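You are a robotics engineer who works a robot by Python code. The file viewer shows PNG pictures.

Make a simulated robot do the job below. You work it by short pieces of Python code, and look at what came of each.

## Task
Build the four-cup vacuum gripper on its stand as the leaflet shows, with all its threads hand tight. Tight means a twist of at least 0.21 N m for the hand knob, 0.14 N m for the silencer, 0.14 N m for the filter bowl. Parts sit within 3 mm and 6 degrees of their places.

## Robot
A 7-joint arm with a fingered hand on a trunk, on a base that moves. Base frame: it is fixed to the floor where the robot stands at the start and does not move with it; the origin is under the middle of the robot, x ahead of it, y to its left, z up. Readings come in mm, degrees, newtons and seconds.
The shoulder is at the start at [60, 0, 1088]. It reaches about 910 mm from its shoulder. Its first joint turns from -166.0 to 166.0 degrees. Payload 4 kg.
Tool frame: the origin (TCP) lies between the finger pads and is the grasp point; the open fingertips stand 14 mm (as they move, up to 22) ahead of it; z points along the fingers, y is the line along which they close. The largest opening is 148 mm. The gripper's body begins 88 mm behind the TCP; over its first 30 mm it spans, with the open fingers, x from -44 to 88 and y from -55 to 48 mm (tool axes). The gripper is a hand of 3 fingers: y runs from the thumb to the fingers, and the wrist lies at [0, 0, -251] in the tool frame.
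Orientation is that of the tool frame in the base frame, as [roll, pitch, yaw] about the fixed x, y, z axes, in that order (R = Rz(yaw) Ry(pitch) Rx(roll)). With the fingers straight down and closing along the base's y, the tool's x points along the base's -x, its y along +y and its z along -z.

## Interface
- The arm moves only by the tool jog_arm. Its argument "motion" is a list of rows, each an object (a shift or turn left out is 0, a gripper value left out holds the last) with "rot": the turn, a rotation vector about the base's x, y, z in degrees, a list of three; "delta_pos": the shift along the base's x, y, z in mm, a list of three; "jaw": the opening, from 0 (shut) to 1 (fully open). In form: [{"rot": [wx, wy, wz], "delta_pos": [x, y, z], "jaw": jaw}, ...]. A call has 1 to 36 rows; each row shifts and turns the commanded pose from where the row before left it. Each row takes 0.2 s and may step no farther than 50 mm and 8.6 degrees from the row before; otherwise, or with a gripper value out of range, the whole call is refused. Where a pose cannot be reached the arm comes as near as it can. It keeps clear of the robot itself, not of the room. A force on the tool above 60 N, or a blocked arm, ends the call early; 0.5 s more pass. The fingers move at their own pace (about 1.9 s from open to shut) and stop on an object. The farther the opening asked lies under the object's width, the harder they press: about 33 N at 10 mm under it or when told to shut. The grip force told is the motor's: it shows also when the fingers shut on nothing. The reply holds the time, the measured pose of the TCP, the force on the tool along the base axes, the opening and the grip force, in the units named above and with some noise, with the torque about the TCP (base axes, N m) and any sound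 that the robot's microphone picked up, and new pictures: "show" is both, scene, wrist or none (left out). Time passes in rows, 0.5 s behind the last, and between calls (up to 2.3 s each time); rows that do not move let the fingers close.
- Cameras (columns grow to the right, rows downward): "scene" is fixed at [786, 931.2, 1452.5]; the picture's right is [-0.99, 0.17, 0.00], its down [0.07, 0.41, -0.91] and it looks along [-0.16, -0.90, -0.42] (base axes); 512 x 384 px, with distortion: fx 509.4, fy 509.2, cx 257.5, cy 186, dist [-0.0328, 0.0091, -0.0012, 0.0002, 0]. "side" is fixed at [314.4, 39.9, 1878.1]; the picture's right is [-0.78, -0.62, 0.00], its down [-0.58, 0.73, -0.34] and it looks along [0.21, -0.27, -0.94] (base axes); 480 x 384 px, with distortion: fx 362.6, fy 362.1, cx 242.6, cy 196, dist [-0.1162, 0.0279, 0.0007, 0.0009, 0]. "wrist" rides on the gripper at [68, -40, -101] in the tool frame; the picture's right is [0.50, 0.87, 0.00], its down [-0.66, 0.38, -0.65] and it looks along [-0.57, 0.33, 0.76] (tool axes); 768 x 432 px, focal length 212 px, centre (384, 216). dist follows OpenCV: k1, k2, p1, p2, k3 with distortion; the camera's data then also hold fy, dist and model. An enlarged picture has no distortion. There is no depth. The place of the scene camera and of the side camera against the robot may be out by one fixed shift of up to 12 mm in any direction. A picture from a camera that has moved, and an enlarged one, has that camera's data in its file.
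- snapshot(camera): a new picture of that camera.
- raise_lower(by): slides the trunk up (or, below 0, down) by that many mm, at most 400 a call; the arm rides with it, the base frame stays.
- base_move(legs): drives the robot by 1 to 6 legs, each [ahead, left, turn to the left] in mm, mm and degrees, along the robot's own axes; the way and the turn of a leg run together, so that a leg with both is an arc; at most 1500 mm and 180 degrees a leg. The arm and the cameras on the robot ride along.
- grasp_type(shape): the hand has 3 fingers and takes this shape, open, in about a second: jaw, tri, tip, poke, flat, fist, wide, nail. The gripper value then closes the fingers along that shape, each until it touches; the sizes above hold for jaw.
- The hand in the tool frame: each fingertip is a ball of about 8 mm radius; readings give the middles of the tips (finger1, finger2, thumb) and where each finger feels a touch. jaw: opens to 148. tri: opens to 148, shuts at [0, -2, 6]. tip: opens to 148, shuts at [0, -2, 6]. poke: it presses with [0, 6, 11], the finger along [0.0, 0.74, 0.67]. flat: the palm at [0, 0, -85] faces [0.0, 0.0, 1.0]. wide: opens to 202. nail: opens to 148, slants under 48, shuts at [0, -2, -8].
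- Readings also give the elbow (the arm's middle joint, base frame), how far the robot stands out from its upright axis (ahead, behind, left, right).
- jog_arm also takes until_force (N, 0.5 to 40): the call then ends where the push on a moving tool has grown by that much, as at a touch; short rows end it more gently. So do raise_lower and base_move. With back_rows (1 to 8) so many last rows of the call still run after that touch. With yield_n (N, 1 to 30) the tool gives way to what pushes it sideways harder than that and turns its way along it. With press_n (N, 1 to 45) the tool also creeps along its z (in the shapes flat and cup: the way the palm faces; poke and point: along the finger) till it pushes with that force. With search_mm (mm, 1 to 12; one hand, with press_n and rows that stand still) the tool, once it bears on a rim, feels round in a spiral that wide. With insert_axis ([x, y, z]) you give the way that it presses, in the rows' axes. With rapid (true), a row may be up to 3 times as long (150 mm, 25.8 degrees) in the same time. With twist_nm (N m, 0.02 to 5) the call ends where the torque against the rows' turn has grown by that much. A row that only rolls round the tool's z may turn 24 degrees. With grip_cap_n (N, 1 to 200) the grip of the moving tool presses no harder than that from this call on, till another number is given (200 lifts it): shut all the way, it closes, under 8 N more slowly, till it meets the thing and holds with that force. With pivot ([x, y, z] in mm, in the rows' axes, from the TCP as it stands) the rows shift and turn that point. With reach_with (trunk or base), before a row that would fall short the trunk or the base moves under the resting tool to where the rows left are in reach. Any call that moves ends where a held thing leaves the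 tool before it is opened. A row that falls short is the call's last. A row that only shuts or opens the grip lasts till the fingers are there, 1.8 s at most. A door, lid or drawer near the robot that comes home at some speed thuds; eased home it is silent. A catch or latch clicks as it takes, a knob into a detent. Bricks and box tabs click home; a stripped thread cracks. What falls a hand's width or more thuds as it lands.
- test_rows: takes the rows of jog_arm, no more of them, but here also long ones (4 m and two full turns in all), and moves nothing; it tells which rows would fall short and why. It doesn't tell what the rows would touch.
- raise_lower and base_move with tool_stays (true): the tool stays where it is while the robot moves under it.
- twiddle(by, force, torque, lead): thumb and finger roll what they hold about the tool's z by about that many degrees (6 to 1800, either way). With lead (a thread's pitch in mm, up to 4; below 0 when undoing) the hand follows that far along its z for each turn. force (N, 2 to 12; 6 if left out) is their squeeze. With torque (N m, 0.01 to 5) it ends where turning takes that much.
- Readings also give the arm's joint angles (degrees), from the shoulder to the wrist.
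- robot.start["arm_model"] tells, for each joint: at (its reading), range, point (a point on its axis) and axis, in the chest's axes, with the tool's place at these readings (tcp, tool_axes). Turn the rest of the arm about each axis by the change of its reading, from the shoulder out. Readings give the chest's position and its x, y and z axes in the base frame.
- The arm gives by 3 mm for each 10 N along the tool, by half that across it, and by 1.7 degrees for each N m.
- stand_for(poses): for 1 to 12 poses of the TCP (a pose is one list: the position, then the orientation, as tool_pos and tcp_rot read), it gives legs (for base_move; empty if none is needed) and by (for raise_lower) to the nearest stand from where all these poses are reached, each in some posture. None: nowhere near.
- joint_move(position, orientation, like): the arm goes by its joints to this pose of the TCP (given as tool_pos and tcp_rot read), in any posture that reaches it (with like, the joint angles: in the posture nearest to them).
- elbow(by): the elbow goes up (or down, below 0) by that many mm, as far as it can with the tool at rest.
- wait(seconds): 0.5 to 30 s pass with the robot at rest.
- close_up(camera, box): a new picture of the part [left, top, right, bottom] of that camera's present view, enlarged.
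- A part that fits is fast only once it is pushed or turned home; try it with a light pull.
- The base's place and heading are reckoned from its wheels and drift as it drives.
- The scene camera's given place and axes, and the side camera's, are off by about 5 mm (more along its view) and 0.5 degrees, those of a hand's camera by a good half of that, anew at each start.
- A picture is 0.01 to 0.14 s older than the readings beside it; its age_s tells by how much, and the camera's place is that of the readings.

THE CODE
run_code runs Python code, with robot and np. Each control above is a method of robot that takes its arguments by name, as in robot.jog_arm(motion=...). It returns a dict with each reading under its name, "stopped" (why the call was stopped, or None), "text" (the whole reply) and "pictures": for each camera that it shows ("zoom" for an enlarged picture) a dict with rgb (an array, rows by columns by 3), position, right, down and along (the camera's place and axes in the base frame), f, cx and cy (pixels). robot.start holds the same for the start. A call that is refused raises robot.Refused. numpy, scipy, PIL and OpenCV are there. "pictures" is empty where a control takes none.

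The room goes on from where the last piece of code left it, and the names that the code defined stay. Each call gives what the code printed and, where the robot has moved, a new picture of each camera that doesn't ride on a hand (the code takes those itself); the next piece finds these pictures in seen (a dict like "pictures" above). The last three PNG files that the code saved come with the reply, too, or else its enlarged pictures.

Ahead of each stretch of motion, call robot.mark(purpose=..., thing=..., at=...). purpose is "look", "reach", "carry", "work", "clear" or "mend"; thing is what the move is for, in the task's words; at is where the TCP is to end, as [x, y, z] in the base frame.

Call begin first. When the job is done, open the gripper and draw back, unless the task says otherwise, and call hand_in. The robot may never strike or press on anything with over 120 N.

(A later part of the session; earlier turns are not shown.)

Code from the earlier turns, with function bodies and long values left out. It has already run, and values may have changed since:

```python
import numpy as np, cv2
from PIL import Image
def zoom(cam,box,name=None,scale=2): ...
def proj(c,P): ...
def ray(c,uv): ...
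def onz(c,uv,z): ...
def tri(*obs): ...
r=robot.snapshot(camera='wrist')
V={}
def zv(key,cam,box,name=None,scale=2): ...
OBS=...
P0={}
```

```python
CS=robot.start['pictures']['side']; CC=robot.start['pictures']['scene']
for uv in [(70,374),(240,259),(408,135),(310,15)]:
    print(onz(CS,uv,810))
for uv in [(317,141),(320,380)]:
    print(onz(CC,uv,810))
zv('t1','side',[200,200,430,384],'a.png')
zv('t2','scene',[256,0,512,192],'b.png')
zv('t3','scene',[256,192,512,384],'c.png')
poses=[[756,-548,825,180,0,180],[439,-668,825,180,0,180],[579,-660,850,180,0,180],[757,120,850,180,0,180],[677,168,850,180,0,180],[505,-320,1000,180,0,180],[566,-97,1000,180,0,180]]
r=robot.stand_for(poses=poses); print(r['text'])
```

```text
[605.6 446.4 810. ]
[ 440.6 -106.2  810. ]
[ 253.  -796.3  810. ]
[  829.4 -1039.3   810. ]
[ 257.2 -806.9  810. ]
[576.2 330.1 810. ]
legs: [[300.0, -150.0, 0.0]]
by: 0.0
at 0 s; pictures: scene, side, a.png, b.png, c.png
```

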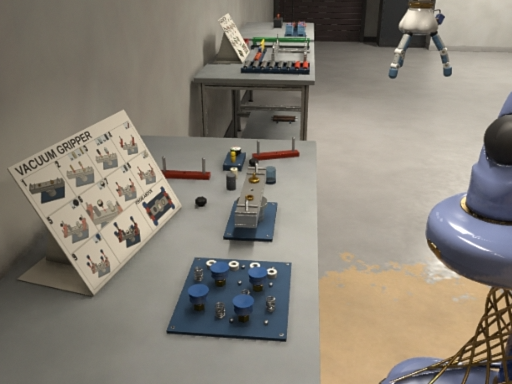

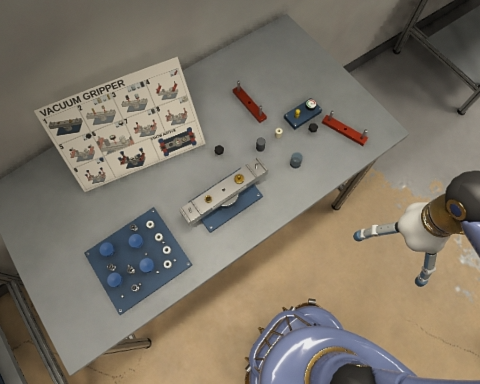

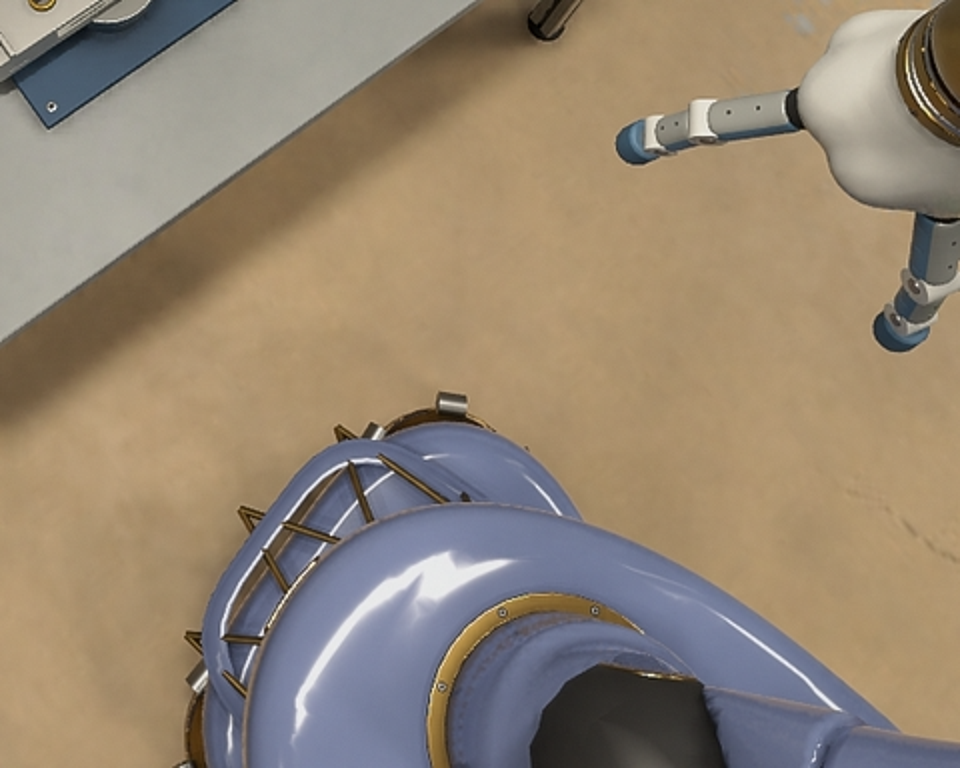

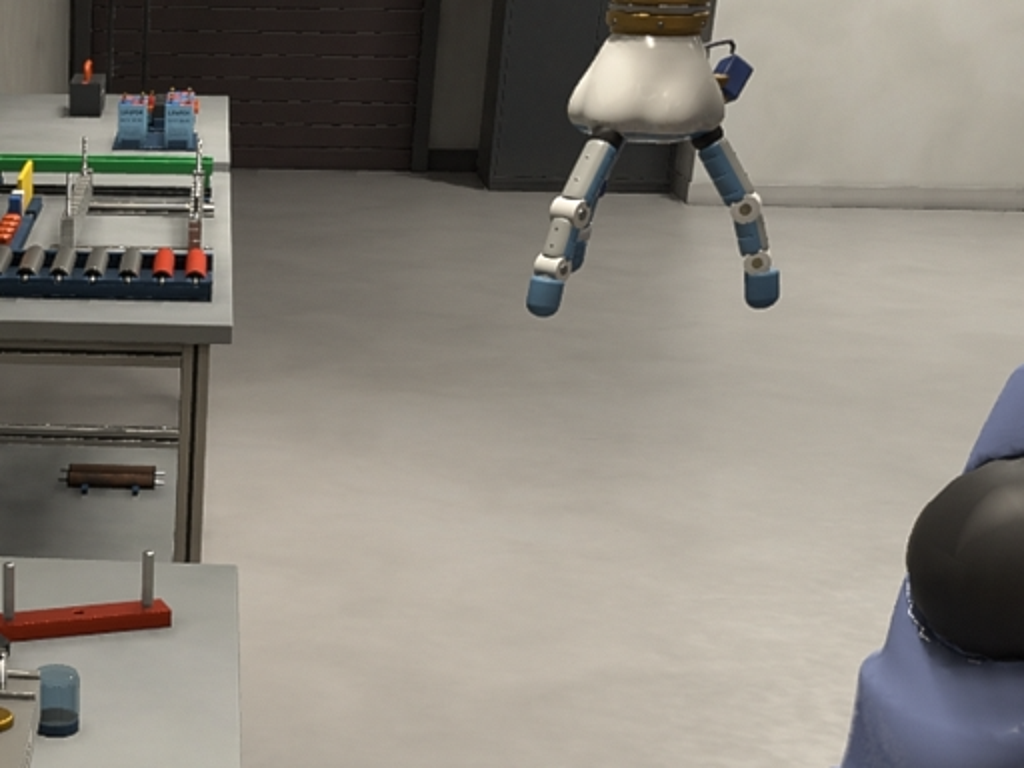

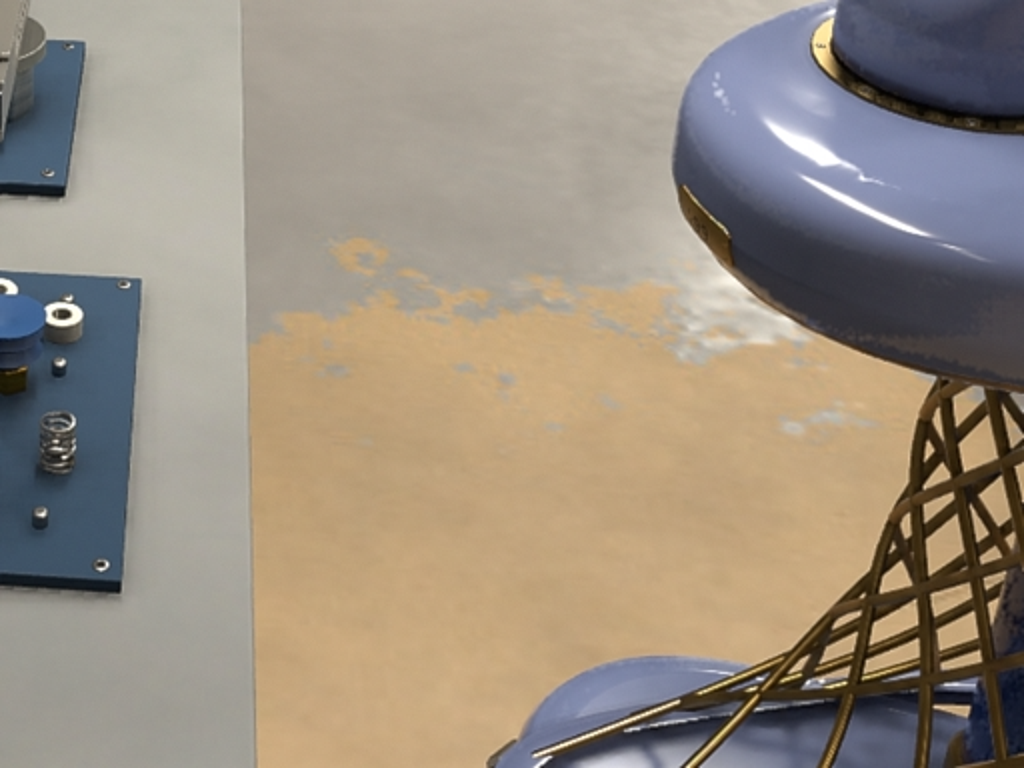

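```python
for z in (850,880):
    print(z,[onz(V['t1'],uv,z)[:2] for uv in [(245,730),(280,600),(340,540),(460,503),(560,515),(700,580),(890,725)]])
for uv in [(675,165),(690,85),(690,225),(740,290),(820,340),(930,375),(760,25)]:
    d=ray(V['t3'],uv);p=V['t3']['position']
    print(uv,[p+d*(y-p[1])/d[1] for y in (0,60,120)])
from scipy.spatial.transform import Rotation as Rot
AM=robot.start['arm_model']
def fk(q,chest=np.array([0,0,1087.5]),Rc=np.eye(3),pts=False):
    R=np.eye(3);t=np.zeros(3);P=[]
    for i in range(7):
        a=np.array(AM['axis'][i]);p=np.array(AM['point'][i])
        P.append(chest+Rc@(R@p+t))
        Ri=Rot.from_rotvec(a/np.linalg.norm(a)*np.radians(q[i]-AM['at'][i])).as_matrix()
        t=t+R@(p-Ri@p);R=R@Ri
    pos=chest+Rc@(R@np.array(AM['tcp'])+t);Rt=Rc@R@np.array(AM['tool_axes']).T
    return (pos,Rt,P) if pts else (pos,Rt)
for e in (2,10,20,30,40,60,147):
    q=list(AM['at']);q[3]=e
    _,_,P=fk(q,pts=True);print(e,np.linalg.norm(P[5]-P[1]))
print(fk([0,0,0,0,0,0,0],pts=True))
```

```text
850 [array([195.1, 118.5]), array([224. ,  42.9]), array([214.8, -11.9]), array([164.9, -81.5]), array([ 107.6, -117.4]), array([  12.2, -141.4]), array([-129.1, -143.4])]
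880 [array([198.6, 116.2]), array([226.6,  42.8]), array([217.7, -10.4]), array([169.3, -78. ]), array([ 113.7, -112.8]), array([  21.1, -136.2]), array([-116.2, -138.1])]
(675, 165) [array([230.5,   0. , 867. ]), array([266.3,  60. , 904.7]), array([302.1, 120. , 942.4])]
(690, 85) [array([229.2,  -0. , 919.2]), array([265. ,  60. , 953.6]), array([300.9, 120. , 987.9])]
(690, 225) [array([214.8,  -0. , 824.7]), array([251.6,  60. , 865.2]), array([288.4, 120. , 905.6])]
(740, 290) [array([174.8,   0. , 774.7]), array([214.2,  60. , 818.4]), array([253.5, 120. , 862. ])]
(820, 340) [array([114.5,   0. , 731.2]), array([157.7,  60. , 777.7]), array([201. , 120. , 824.2])]
(930, 375) [array([ 32.5,   0. , 694.9]), array([ 81.1,  60. , 743.7]), array([129.6, 120. , 792.5])]
(760, 25) [array([192.1,   0. , 954.1]), array([230.3,  60. , 986.2]), array([ 268.6,  120. , 1018.4])]
2 661.1579542525631
10 663.8382292955912
20 662.642316799452
30 656.4053105405609
40 645.1747361744157
60 608.1126272520864
147 257.7801481309087
(array([  60.3,    0. , 1998.4]), array([[ 0., -1.,  0.],
       [ 1.,  0.,  0.],
       [-0.,  0.,  1.]]), [array([ 60.1,   0. , 925.8]), array([  60.1,    0. , 1087.7]), array([  60.1,   -0. , 1188.7]), array([  96.7,   -0. , 1424.3]), array([  60.3,   -0. , 1527.7]), array([  60.3,    0. , 1747.7]), array([  60.3,    0. , 1817.7])])
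at 0 s; pictures: none, as the robot has not moved
```

```python
N_=np.array([0.962,-0.273,0]);T_=np.array([0.273,0.962,0]);Z_=np.array([0,0,1.])
print(onz(CS,(335,207),0),onz(CS,(148,343),0))
tgt=208*N_-155*T_; print(tgt)
robot.mark(purpose='reach',thing='yellow ejector cartridge',at=[float(173+tgt[0]),float(-275+tgt[1]),1235.])
r=robot.raise_lower(by=45); print(r['text'])
r=robot.base_move(legs=[[float(tgt[0]),float(tgt[1]),0]]); print(r['text'])
LAST=r
w=robot.snapshot(camera='wrist')
Image.fromarray(w['pictures']['wrist']['rgb']).resize((1536,864),Image.BICUBIC).save('c.png')
print(w.keys(), w['text'])
```

```text
[ 306.3 -764.7    0. ] [627.5 394.    0. ]
[ 157.8 -205.9    0. ]
time_s: 1.1
tool_pos: [173.8, -274.1, 1235.2]
tcp_rot: [180.0, 0.0, 180.0]
ft_force: [-0.6, -0.6, 0.6]
wrist_torque: [-0.02, -0.03, -0.04]
width: 147.8
grasp_force: 0.0
shape: jaw
fingertips: [[71.2, 40.4, 5.3], [-71.2, 40.8, 6.6], [-0.2, -82.0, 6.6]]
joint angles: [-31.0, -42.5, -54.9, 104.4, -34.2, 101.0, -112.8]
elbow: [-106.4, -134.7, 1395.6]
trunk travel left (down, up): [-568.0, 22.0]
robot x, y, heading: [1.0, 2.0, 0.1]
stands out: [261.0, 285.0, 307.0, 365.0]
chest position: [0.3, -0.1, 1131.7]
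chest axes: [[1.0, 0.0, 0.0001], [0.0, 1.0, 0.0], [-0.0001, 0.0, 1.0]]
time_s: 3.0
tool_pos: [330.7, -479.8, 1235.6]
tcp_rot: [-179.9, 0.0, 179.7]
ft_force: [0.1, 0.4, 0.2]
wrist_torque: [0.0, 0.02, -0.01]
width: 147.8
grasp_force: 0.0
shape: jaw
fingertips: [[71.2, 40.4, 5.3], [-71.2, 40.8, 6.6], [-0.2, -82.0, 6.6]]
joint angles: [-31.1, -42.3, -54.9, 104.3, -34.2, 101.1, -112.8]
elbow: [50.9, -338.0, 1395.5]
trunk travel left (down, up): [-567.0, 23.0]
robot x, y, heading: [161.1, -208.8, -0.0]
stands out: [261.0, 331.0, 308.0, 365.0]
chest position: [156.5, -203.9, 1132.6]
chest axes: [[1.0, -0.0039, 0.0004], [0.0039, 1.0, -0.0004], [-0.0004, 0.0004, 1.0]]
dict_keys(['stopped', 'text', 'taken', 'pictures']) taken
at 3 s; pictures: scene, side, c.png
```

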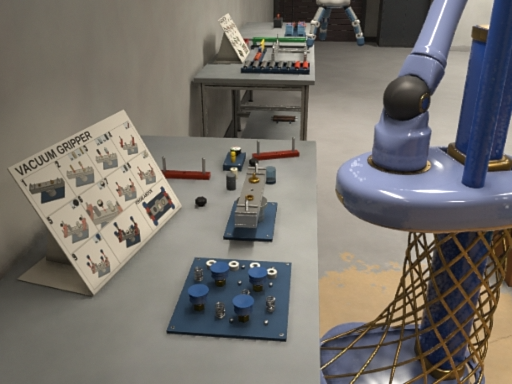

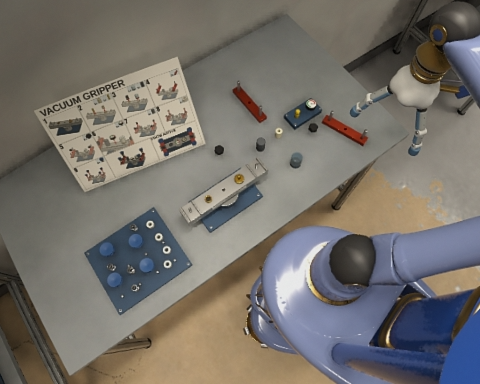

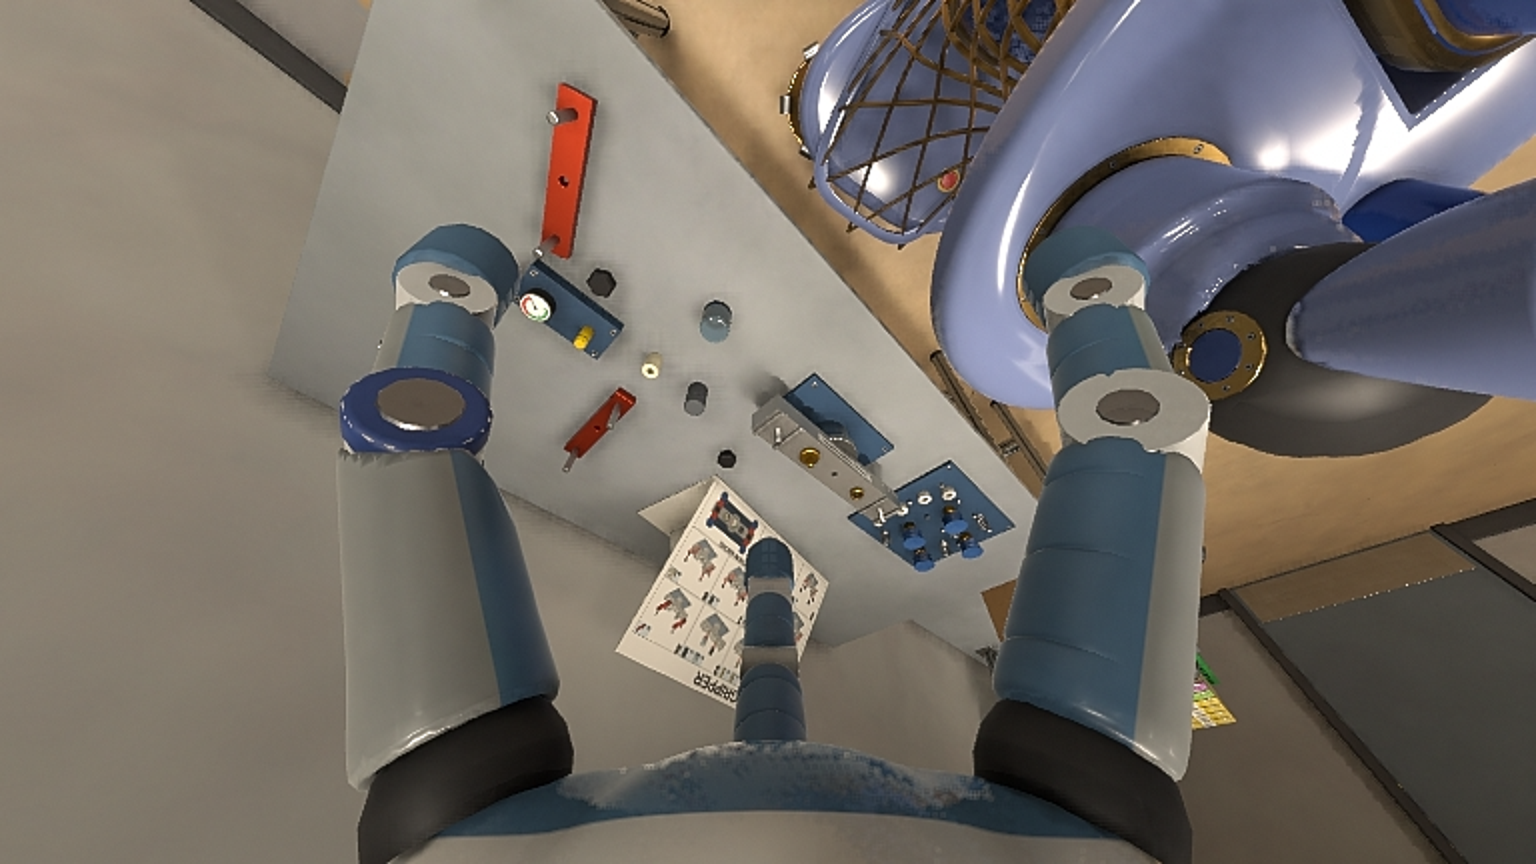

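```python
np.set_printoptions(precision=2,suppress=True)
for i in range(5):
    w=robot.snapshot(camera='wrist')['pictures']['wrist']
    print(w['position'],np.round(w['right']*1000,1),np.round(w['along']*1000,1),w['f'])
z=zv('w1a','wrist',[245,110,373,182],'a.png'); print(z['rgb'].shape,z['f'],z['cx'],z['cy'],z['position'])
z=zv('w1b','wrist',[270,170,398,242],'b.png')
z=zv('w1c','wrist',[372,180,532,290],'c.png')
```

```text
[ 262.2 -520.5 1338. ] [-496.   868.4    0.6] [ 567.5  324.7 -756.7] 212.1
[ 262.2 -520.5 1338. ] [-496.   868.4    0.6] [ 567.5  324.7 -756.7] 212.1
[ 262.2 -520.5 1338. ] [-496.   868.4    0.6] [ 567.5  324.7 -756.7] 212.1
[ 262.2 -520.5 1338. ] [-496.   868.4    0.6] [ 567.5  324.7 -756.7] 212.1
[ 262.2 -520.5 1338. ] [-496.   868.4    0.6] [ 567.5  324.7 -756.7] 212.1
(432, 768, 3) 2545.0 1668.0 1272.0 [ 262.2 -520.5 1338. ]
at 3 s; pictures: a.png, b.png, c.png
```

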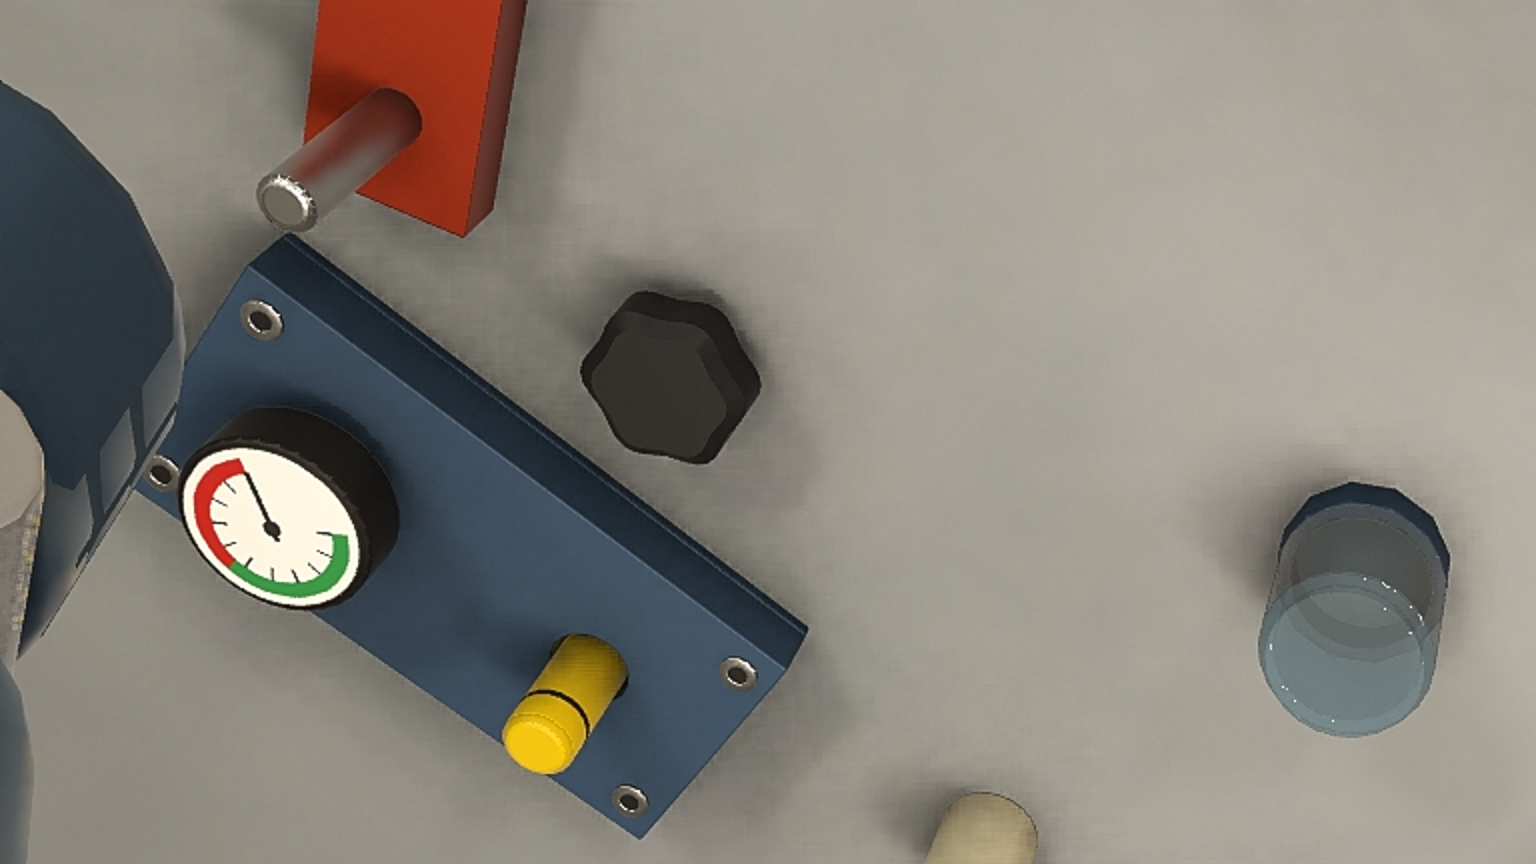

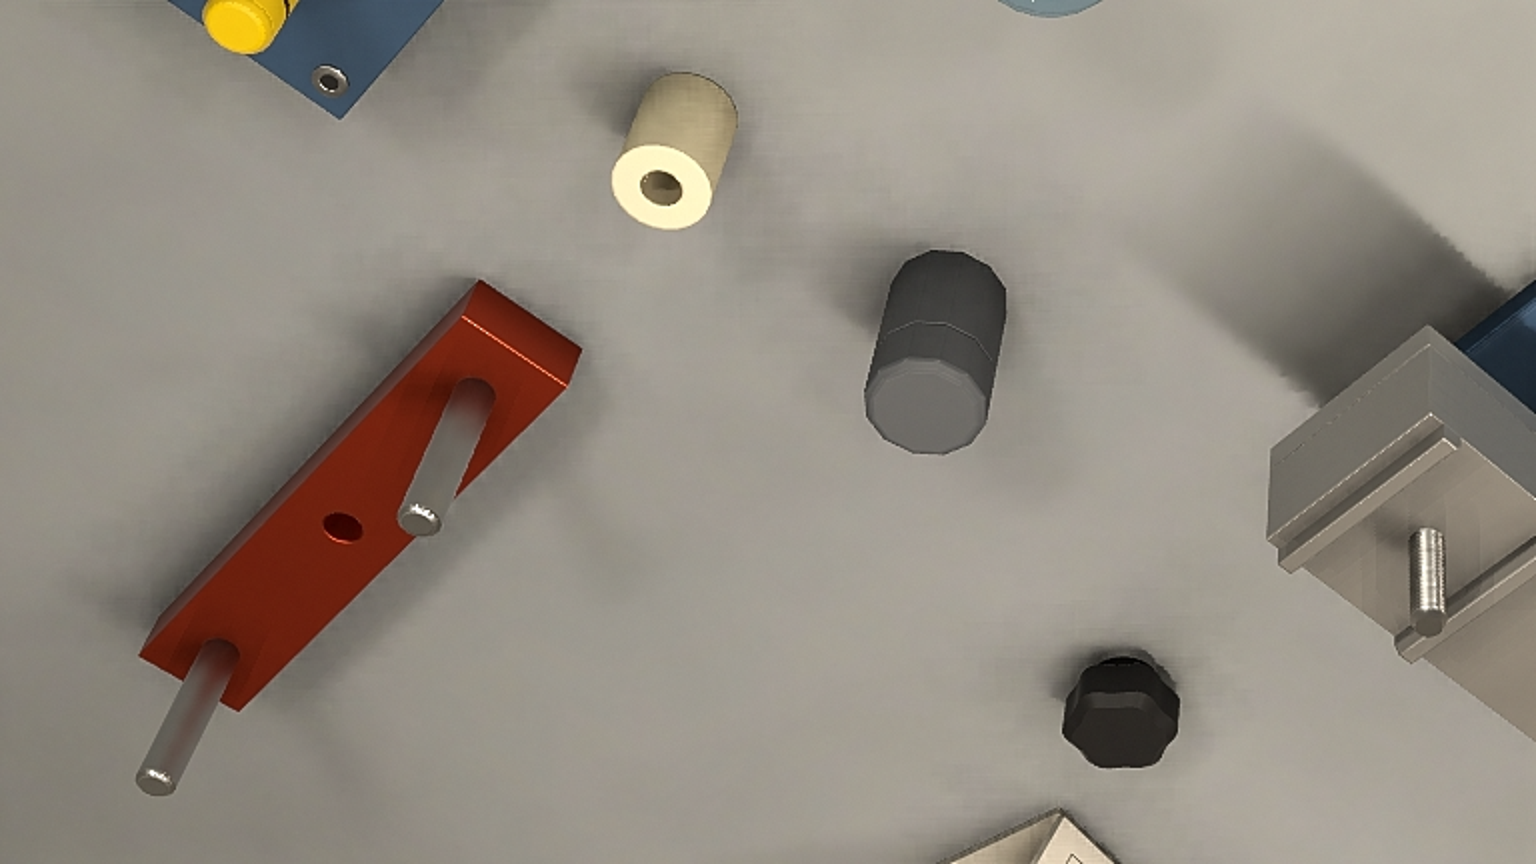

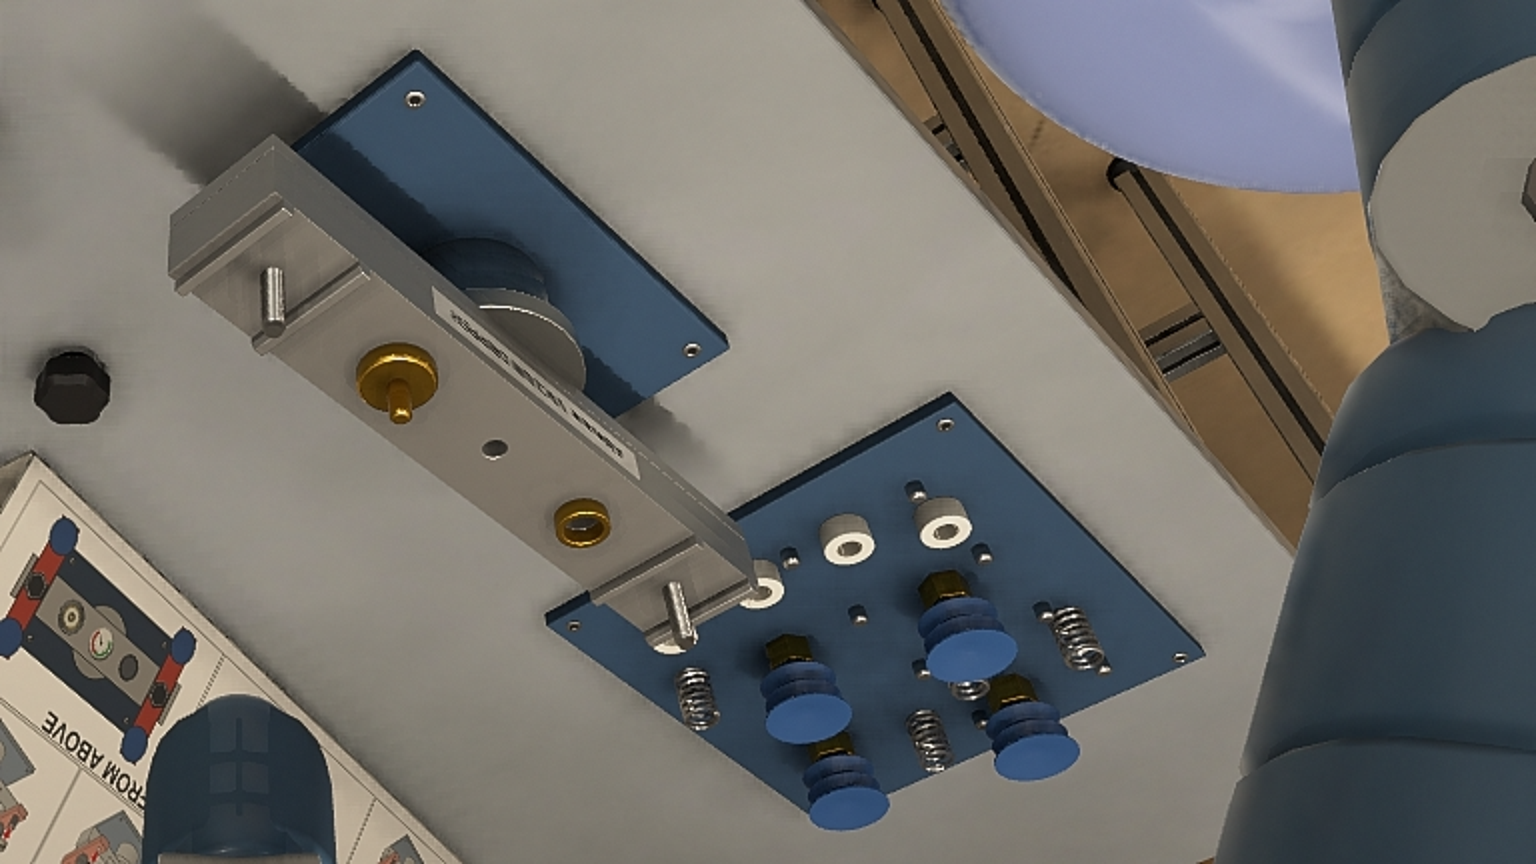

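```python
from scipy.optimize import least_squares
def add(view,**kw):
    for k,uv in kw.items():
        OBS.setdefault(k,[]); OBS[k]=[o for o in OBS[k] if o[0]!=view]+[(view,uv[0],uv[1])]
add('w1a',b2p1=(286,205),blk_s3=(262,319),blk_s2=(738,673),blk_s1=(630,800),gauge=(272,529),cart=(537,745),knobB=(657,396),bowl=(1346,661))
add('w1b',elem=(661,187),sil=(925,412),b1p2=(420,524),b1p1=(156,783),b1h=(342,527),knobA=(1120,737),studR=(1430,622))
add('w1c',st_scr1=(415,99),st_scr2=(691,350),spig=(401,415),ghole=(495,449),port=(584,528),studL=(686,640),tr_s2=(945,425),tr_s1=(574,626),tr_s4=(1180,658),sp3=(849,547),sp4=(945,530),cup1=(808,718),cup2=(971,655),cup3=(848,808),cup4=(1037,755))
def posekey(c): return tuple(np.round(c['position'],1))+tuple(np.round(c['along'],4))+tuple(np.round(c['right'],4))
def Rcam(c):
    M=np.stack([c['right'],c['down'],c['along']],1);u,_,vt=np.linalg.svd(M);return u@vt
def corr(c,d,e=None):
    R=Rcam(c);o=dict(c)
    if e is not None: d=d+e
    o['position']=c['position']+R@d[:3]
    R2=R@Rot.from_rotvec(np.radians(d[3:])).as_matrix()
    o['right'],o['down'],o['along']=R2[:,0],R2[:,1],R2[:,2];return o
CAL={'scene':np.zeros(6),'side':np.zeros(6),'wrist':np.zeros(6)};PN={}
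PT=dict(P0); EXTRA=[]
def BA(verbose=True):
    names=[k for k in OBS if len(OBS[k])>=2]
    for k in names:
        if k not in PT: PT[k]=tri(*[(cv(v),(u,w)) for v,u,w in OBS[k]])[0]
    pk=sorted({posekey(V[v]) for k in names for v,_,_ in OBS[k] if V[v]['cam']=='wrist'})
    x0=np.concatenate([CAL['scene'],CAL['side'],CAL['wrist']]+[PN.get(p,np.zeros(6)) for p in pk]+[PT[k] for k in names])
    o0=18+6*len(pk)
    byv={}
    for i,k in enumerate(names):
        for v,u,w in OBS[k]: byv.setdefault(v,[]).append((i,u,w))
    byv={v:np.array(a) for v,a in byv.items()}
    def f(x,det=False):
        cal={'scene':x[:6],'side':x[6:12],'wrist':x[12:18]};Pts=x[o0:].reshape(-1,3)
        r=[x[:3]/10,x[3:6]/.6,x[6:9]/10,x[9:12]/.6,x[12:15]/3,x[15:18]/.3,(x[18:o0].reshape(-1,6)/np.array([.35,.35,.35,.06,.06,.06])).ravel()]
        D={}
        for v,a in byv.items():
            c=V[v];e=None
            if c['cam']=='wrist': j=pk.index(posekey(c));e=x[18+6*j:24+6*j]
            cc=corr(c,cal[c['cam']],e);idx=a[:,0].astype(int)
            uv=np.atleast_2d(proj(cc,Pts[idx]));dist=np.linalg.norm(Pts[idx]-cc['position'],axis=1)
            sig=np.sqrt(1.3**2+(0.15*cc['f']/dist)**2)[:,None]
            r.append(((uv-a[:,1:])/sig).ravel());D[v]=[(names[i],(uv[j]-a[j,1:])*dist[j]/cc['f']) for j,i in enumerate(idx)]
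        pts={k:Pts[i] for i,k in enumerate(names)}
        for g in EXTRA: r.append(np.atleast_1d(g(pts,cal)))
        return D if det else np.concatenate(r)
    s=least_squares(f,x0,loss='soft_l1',f_scale=2,x_scale='jac',max_nfev=30)
    x=s.x;CAL.update(scene=x[:6],side=x[6:12],wrist=x[12:18])
    for j,p in enumerate(pk): PN[p]=x[18+6*j:24+6*j]
    for i,k in enumerate(names): PT[k]=x[o0+3*i:o0+3*i+3]
    C=np.linalg.inv(s.jac.T@s.jac);sd=np.sqrt(np.diag(C))
    global SD; SD={k:sd[o0+3*i:o0+3*i+3] for i,k in enumerate(names)}
    if verbose:
        print('cost',s.cost,'n',len(s.fun),len(x));print(CAL,sd[12:18])
        for v,l in f(x,True).items():
            for k,e in l:
                if np.linalg.norm(e)>0.8: print('  res',v,k,e)
def cv(v):
    c=V[v] if isinstance(v,str) else v
    return corr(c,CAL[c['cam']],PN.get(posekey(c)) if c['cam']=='wrist' else None)
def level(*ks,s=0.2): EXTRA.append(lambda p,c,ks=ks: (np.array([p[k][2] for k in ks])-np.mean([p[k][2] for k in ks]))/s)
level('b1p1','b1p2','b2p1','b2p2');level('b1h','b2h');level('tr_s1','tr_s2','tr_s3','tr_s4');level('studL','studR');level('knobA','knobB',s=.4);level('cup1','cup2','cup3','cup4',s=.3);level('sp1','sp2','sp3','sp4');level('st_scr1','st_scr2');level('blk_s1','blk_s2','blk_s3')
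BA()
for k in PT: print(k,PT[k],SD[k])
```

```text
cost 19.3958376959805 n 267 141
{'scene': array([-0.62, -2.69,  2.43,  0.18,  0.07, -0.  ]), 'side': array([-6.64, -1.2 , -2.94,  0.27, -0.11, -0.08]), 'wrist': array([ 0.19, -0.59,  0.04,  0.06, -0.02, -0.09])} [2.88 2.9  2.8  0.13 0.16 0.17]
studL [ 629.92 -109.75  941.5 ] [3.65 3.51 4.15]
studR [ 568.48 -330.22  941.63] [3.32 3.04 4.14]
port [ 613.63 -167.44  922.03] [3.55 3.34 4.24]
ghole [ 600.11 -217.07  914.98] [3.47 3.22 4.27]
spig [ 585.15 -270.06  936.86] [3.39 3.12 4.17]
st_scr1 [ 529.51 -291.75  833.73] [3.24 3.08 4.65]
st_scr2 [ 576.47 -122.96  833.78] [3.48 3.43 4.65]
cart [ 598.83 -592.71  876.16] [3.54 3.48 4.52]
gauge [ 583.07 -650.53  867.37] [3.55 3.67 4.59]
elem [ 608.21 -504.21  854.98] [3.51 3.27 4.6 ]
blk_s1 [ 626.21 -576.65  843.5 ] [3.63 3.48 4.68]
blk_s2 [ 584.   -564.92  843.47] [3.47 3.4  4.68]
blk_s3 [ 555.51 -666.83  843.48] [3.49 3.72 4.69]
sil [ 626.49 -430.42  868.21] [3.54 3.18 4.53]
bowl [ 503.66 -456.93  868.95] [3.17 3.07 4.51]
knobA [ 721.82 -335.68  844.8 ] [3.91 3.31 4.65]
knobB [ 531.45 -596.03  844.66] [3.35 3.44 4.67]
b1p1 [ 818.09 -556.02  888.22] [4.41 3.71 4.47]
b1p2 [ 699.22 -522.69  888.36] [3.86 3.42 4.46]
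b1h [ 758.61 -539.81  839.04] [4.13 3.59 4.72]
b2p1 [ 506.45 -653.63  888.27] [3.32 3.61 4.47]
b2p2 [ 383.32 -663.67  888.26] [3.15 3.62 4.47]
b2h [ 444.87 -658.7   839.02] [3.24 3.66 4.72]
tr_s1 [749.4  -50.74 831.7 ] [4.19 3.9  4.71]
tr_s2 [557.26   2.73 831.72] [3.58 3.85 4.7 ]
tr_s3 [811.42 172.11 831.71] [4.73 4.83 4.71]
tr_s4 [619.4  225.53 831.76] [4.12 4.86 4.71]
sp1 [722.65 -13.58 842.85] [4.12 3.99 4.63]
sp2 [675.71  -1.3  842.86] [3.95 3.96 4.63]
sp3 [630.84  12.26 842.82] [3.81 3.95 4.63]
sp4 [600.4   41.69 842.84] [3.75 4.03 4.63]
cup1 [710.7   50.93 872.51] [4.14 4.19 4.52]
cup2 [636.97  81.64 872.4 ] [3.92 4.23 4.52]
cup3 [759.35 122.76 872.39] [4.44 4.55 4.53]
cup4 [679.68 170.11 872.36] [4.21 4.66 4.53]
spr1 [752.91  26.33 856.02] [4.28 4.17 4.61]
spr2 [668.9  122.06 856.38] [4.1  4.44 4.61]
spr3 [721.49 152.77 855.93] [4.34 4.64 4.63]
spr4 [624.6  150.35 855.66] [4.   4.52 4.61]
at 3 s; pictures: none, as the robot has not moved
```

```python
from scipy.interpolate import PchipInterpolator
def Rof(rpy): return Rot.from_euler('xyz',rpy,degrees=True)
def upd(r):
    global LAST; LAST=r; return r
def pos(): return np.array(LAST['tool_pos'],float)
def yaw(): return LAST['tcp_rot'][2]%360
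def show(r,tag=''):
    print(tag,'t',r['time_s'],'pos',r['tool_pos'],'rot',r['tcp_rot'],'F',r['ft_force'],'T',r['wrist_torque'],'w',r['width'],'g',r['grasp_force'],'stop',r['stopped'])
    print('   q',r['joint angles'],'tips',r['fingertips'],'trunk',r['trunk travel left (down, up)'])
    known=('time_s','tool_pos','tcp_rot','ft_force','wrist_torque','width','grasp_force','shape','fingertips','joint angles','elbow','trunk travel','robot x','stands out','chest ')
    for l in r['text'].split('\n'):
        if not l.startswith(known): print('   |',l)
JAW=[1.0]
def plan(wps,yw=None,open_mm=None,vmax=42,wmax=7.5,tilt=(180,0),jaw_by=0.8,jaw_from=0.0,nmin=2,rot_from=0.,rot_by=1.):
    p0=pos();W=np.array([p0]+[np.array(w,float) for w in wps])
    # round the corners
    Q=W
    if len(W)>2:
        for it in range(3):
            N=[Q[0]]
            for i in range(len(Q)-1):
                a,b=Q[i],Q[i+1];L=np.linalg.norm(b-a);c=min(.25,(25/2**it)/max(L,1e-6))
                if i>0:N.append(a+(b-a)*c)
                if i<len(Q)-2:N.append(b-(b-a)*c)
            N.append(Q[-1]);Q=np.array(N)
    s=np.r_[0,np.cumsum(np.linalg.norm(np.diff(Q,axis=0),axis=1))+1e-9*np.arange(1,len(Q))];L=s[-1]
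    y0=yaw();dy=0 if yw is None else yw-y0
    R0=Rof(LAST['tcp_rot']);R1=Rof([tilt[0],tilt[1],y0]);fix=(R1*R0.inv()).as_rotvec()
    def prof(n):
        ramp=min(3,n/2);t=np.arange(n)+.5;v=np.minimum(1,np.minimum(t,n-t)/ramp);return np.r_[0,np.cumsum(v)]/v.sum()
    n=nmin
    while True:
        u=prof(n);ur=np.clip((u-rot_from)/(rot_by-rot_from),0,1)
        if np.diff(u).max()*L<=vmax and np.diff(ur).max()*abs(dy)+np.diff(u).max()*np.degrees(np.linalg.norm(fix))<=wmax:break
        n+=1
    P=np.stack([np.interp(u*L,s,Q[:,i]) for i in range(3)],1)
    Rs=[Rot.from_rotvec([0,0,np.radians(dy*b)])*Rot.from_rotvec(fix*a)*R0 for a,b in zip(u,ur)]
    rows=[]
    for i in range(n):
        row={'delta_pos':[float(x) for x in P[i+1]-P[i]],'rot':[float(x) for x in np.degrees((Rs[i+1]*Rs[i].inv()).as_rotvec())]}
        if open_mm is not None:
            a=np.clip((u[i+1]-jaw_from)/(jaw_by-jaw_from),0,1)
            if a>0: row['jaw']=float(JAW[0]+(open_mm/148-JAW[0])*a)
        rows.append(row)
    return rows
def jog(rows,tag='',quiet=False,**kw):
    for i in range(0,len(rows),36):
        r=upd(robot.jog_arm(motion=rows[i:i+36],**kw))
        for x in rows[i:i+36]:
            if 'jaw' in x: JAW[0]=x['jaw']
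        if r['stopped']: break
    if not quiet: show(r,tag)
    return r
def go(wps,yw=None,open_mm=None,test=True,tag='',jk={},**kw):
    rows=plan(wps,yw,open_mm,**kw)
    if test:
        t=robot.test_rows(motion=rows[:36]); 
        print('test:',t['text'])
        if test=='only': return t
    return jog(rows,tag,**jk)
def mark(p,thing,at): robot.mark(purpose=p,thing=thing,at=[float(round(a,1)) for a in at])
def wsnap(name='c.png'):
    w=robot.snapshot(camera='wrist')['pictures']['wrist'];w=dict(w);w['cam']='wrist'
    if name: Image.fromarray(w['rgb']).resize((1536,864),Image.BICUBIC).save(name)
    return w
c=PT['cart']
t=go([c+[0,0,130]],180,60,test='only'); print(t)
```

```text
test: every row is in reach
fingertips at the last pose, as now bent (base frame): [[527.0, -552.0, 1001.0], [669.0, -552.0, 1001.0], [598.0, -675.0, 1001.0]]
{'stopped': None, 'text': 'every row is in reach\nfingertips at the last pose, as now bent (base frame): [[527.0, -552.0, 1001.0], [669.0, -552.0, 1001.0], [598.0, -675.0, 1001.0]]', 'every row is in reach': '', 'fingertips at the last pose, as now bent (base frame)': [[527.0, -552.0, 1001.0], [669.0, -552.0, 1001.0], [598.0, -675.0, 1001.0]], 'pictures': {}}
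at 3 s; pictures: scene, side
```

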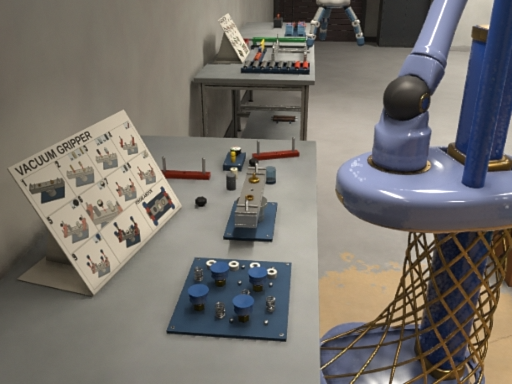

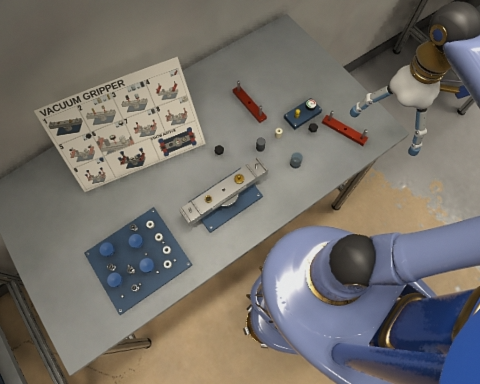

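```python
c=PT['cart']
mark('reach','yellow ejector cartridge',c+[0,0,70])
r=upd(robot.grasp_type(shape='tip')); show(r)
r=go([c+[-10,4,130],c+[0,0,70]],180,50,test=False)
w=wsnap()
```

```text
t 3.9 pos [330.9, -479.9, 1235.4] rot [-179.9, 0.0, 179.7] F [-0.8, -0.7, 0.3] T [-0.02, 0.01, 0.0] w 147.8 g 0.0 stop None
   q [-31.1, -42.4, -54.9, 104.3, -34.2, 101.1, -112.8] tips [[71.2, 40.4, 5.3], [-71.2, 40.8, 6.6], [-0.2, -82.0, 6.6]] trunk [-567.0, 23.0]
 t 6.9 pos [597.1, -592.6, 946.6] rot [180.0, -0.1, 179.7] F [0.0, -0.7, -0.2] T [-0.04, 0.0, 0.02] w 49.2 g 0.1 stop None
   q [-98.5, -62.6, -114.1, 81.8, -57.9, 73.0, -100.6] tips [[27.1, 15.9, 6.1], [-27.8, 15.8, 5.9], [0.0, -31.9, 6.0]] trunk [-567.0, 23.0]
   | joints allow a turn about the tool's z of: [290.0, -70.0]
at 7 s; pictures: scene, side, c.png
```

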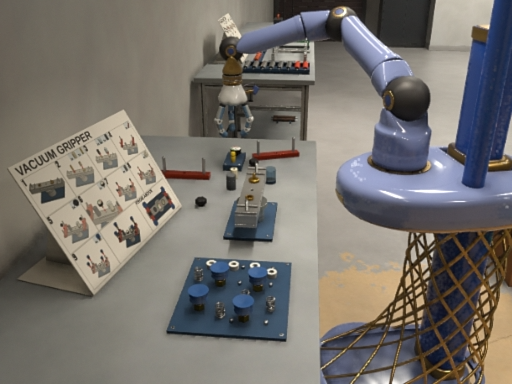

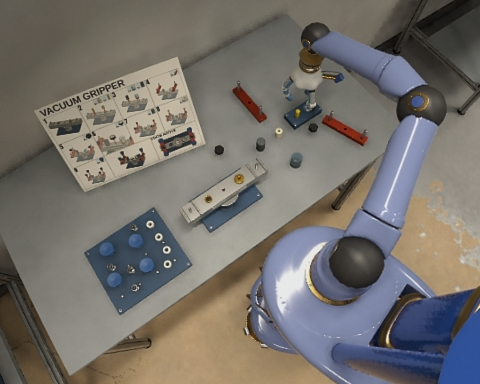

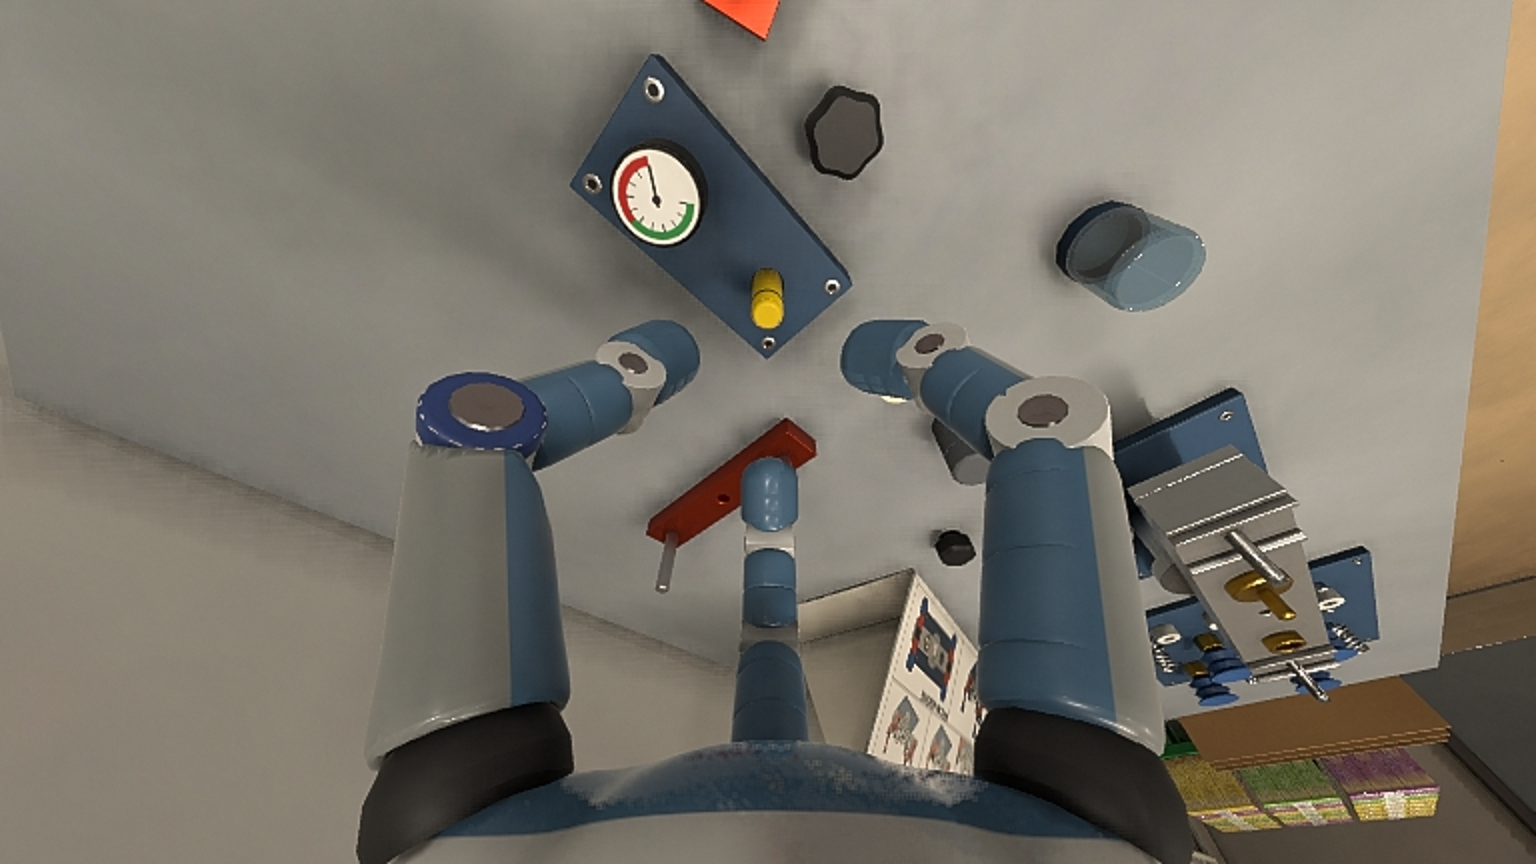

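```python
zv('w2a','wrist',[270,10,560,190],'a.png');zv('w2b','wrist',[520,180,720,360],'b.png');zv('w2c','wrist',[300,190,520,310],'c.png')
def pred(v,keys=None):
    c=cv(v);h,w=V[v]['rgb'].shape[:2];s=V[v]['scale']
    for k in (keys or PT):
        uv=proj(c,PT[k])
        if 0<uv[0]<w*s and 0<uv[1]<h*s and (PT[k]-c['position'])@c['along']>0: print(v,k,np.round(uv))
for v in ('w2a','w2b','w2c'): pred(v)
```

```text
w2a cart [610. 704.]
w2a gauge [340. 427.]
w2a blk_s1 [613. 773.]
w2a blk_s2 [766. 637.]
w2a blk_s3 [332. 160.]
w2a knobB [796. 273.]
w2b studL [1028.  817.]
w2b studR [920. 533.]
w2b port [942. 689.]
w2b ghole [891. 605.]
w2b spig [940. 616.]
w2b st_scr1 [792. 132.]
w2b st_scr2 [894. 413.]
w2b elem [ 2. 62.]
w2b sil [191. 265.]
w2b knobA [148. 474.]
w2b tr_s1 [534. 649.]
w2b tr_s2 [1110.  482.]
w2b tr_s3 [663. 778.]
w2b tr_s4 [1136.  672.]
w2b sp1 [655. 669.]
w2b sp2 [782. 634.]
w2b sp3 [919. 598.]
w2b sp4 [1042.  584.]
w2b cup1 [810. 758.]
w2b cup2 [1045.  713.]
w2b cup3 [774. 817.]
w2b cup4 [1014.  784.]
w2b spr1 [656. 740.]
w2b spr2 [962. 719.]
w2b spr3 [863. 767.]
w2b spr4 [1110.  695.]
w2c elem [1036.   33.]
w2c sil [1312.  329.]
w2c knobA [1248.  633.]
w2c b1p1 [209. 746.]
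w2c b1p2 [640. 485.]
w2c b1h [422. 427.]
at 7 s; pictures: a.png, b.png, c.png
```

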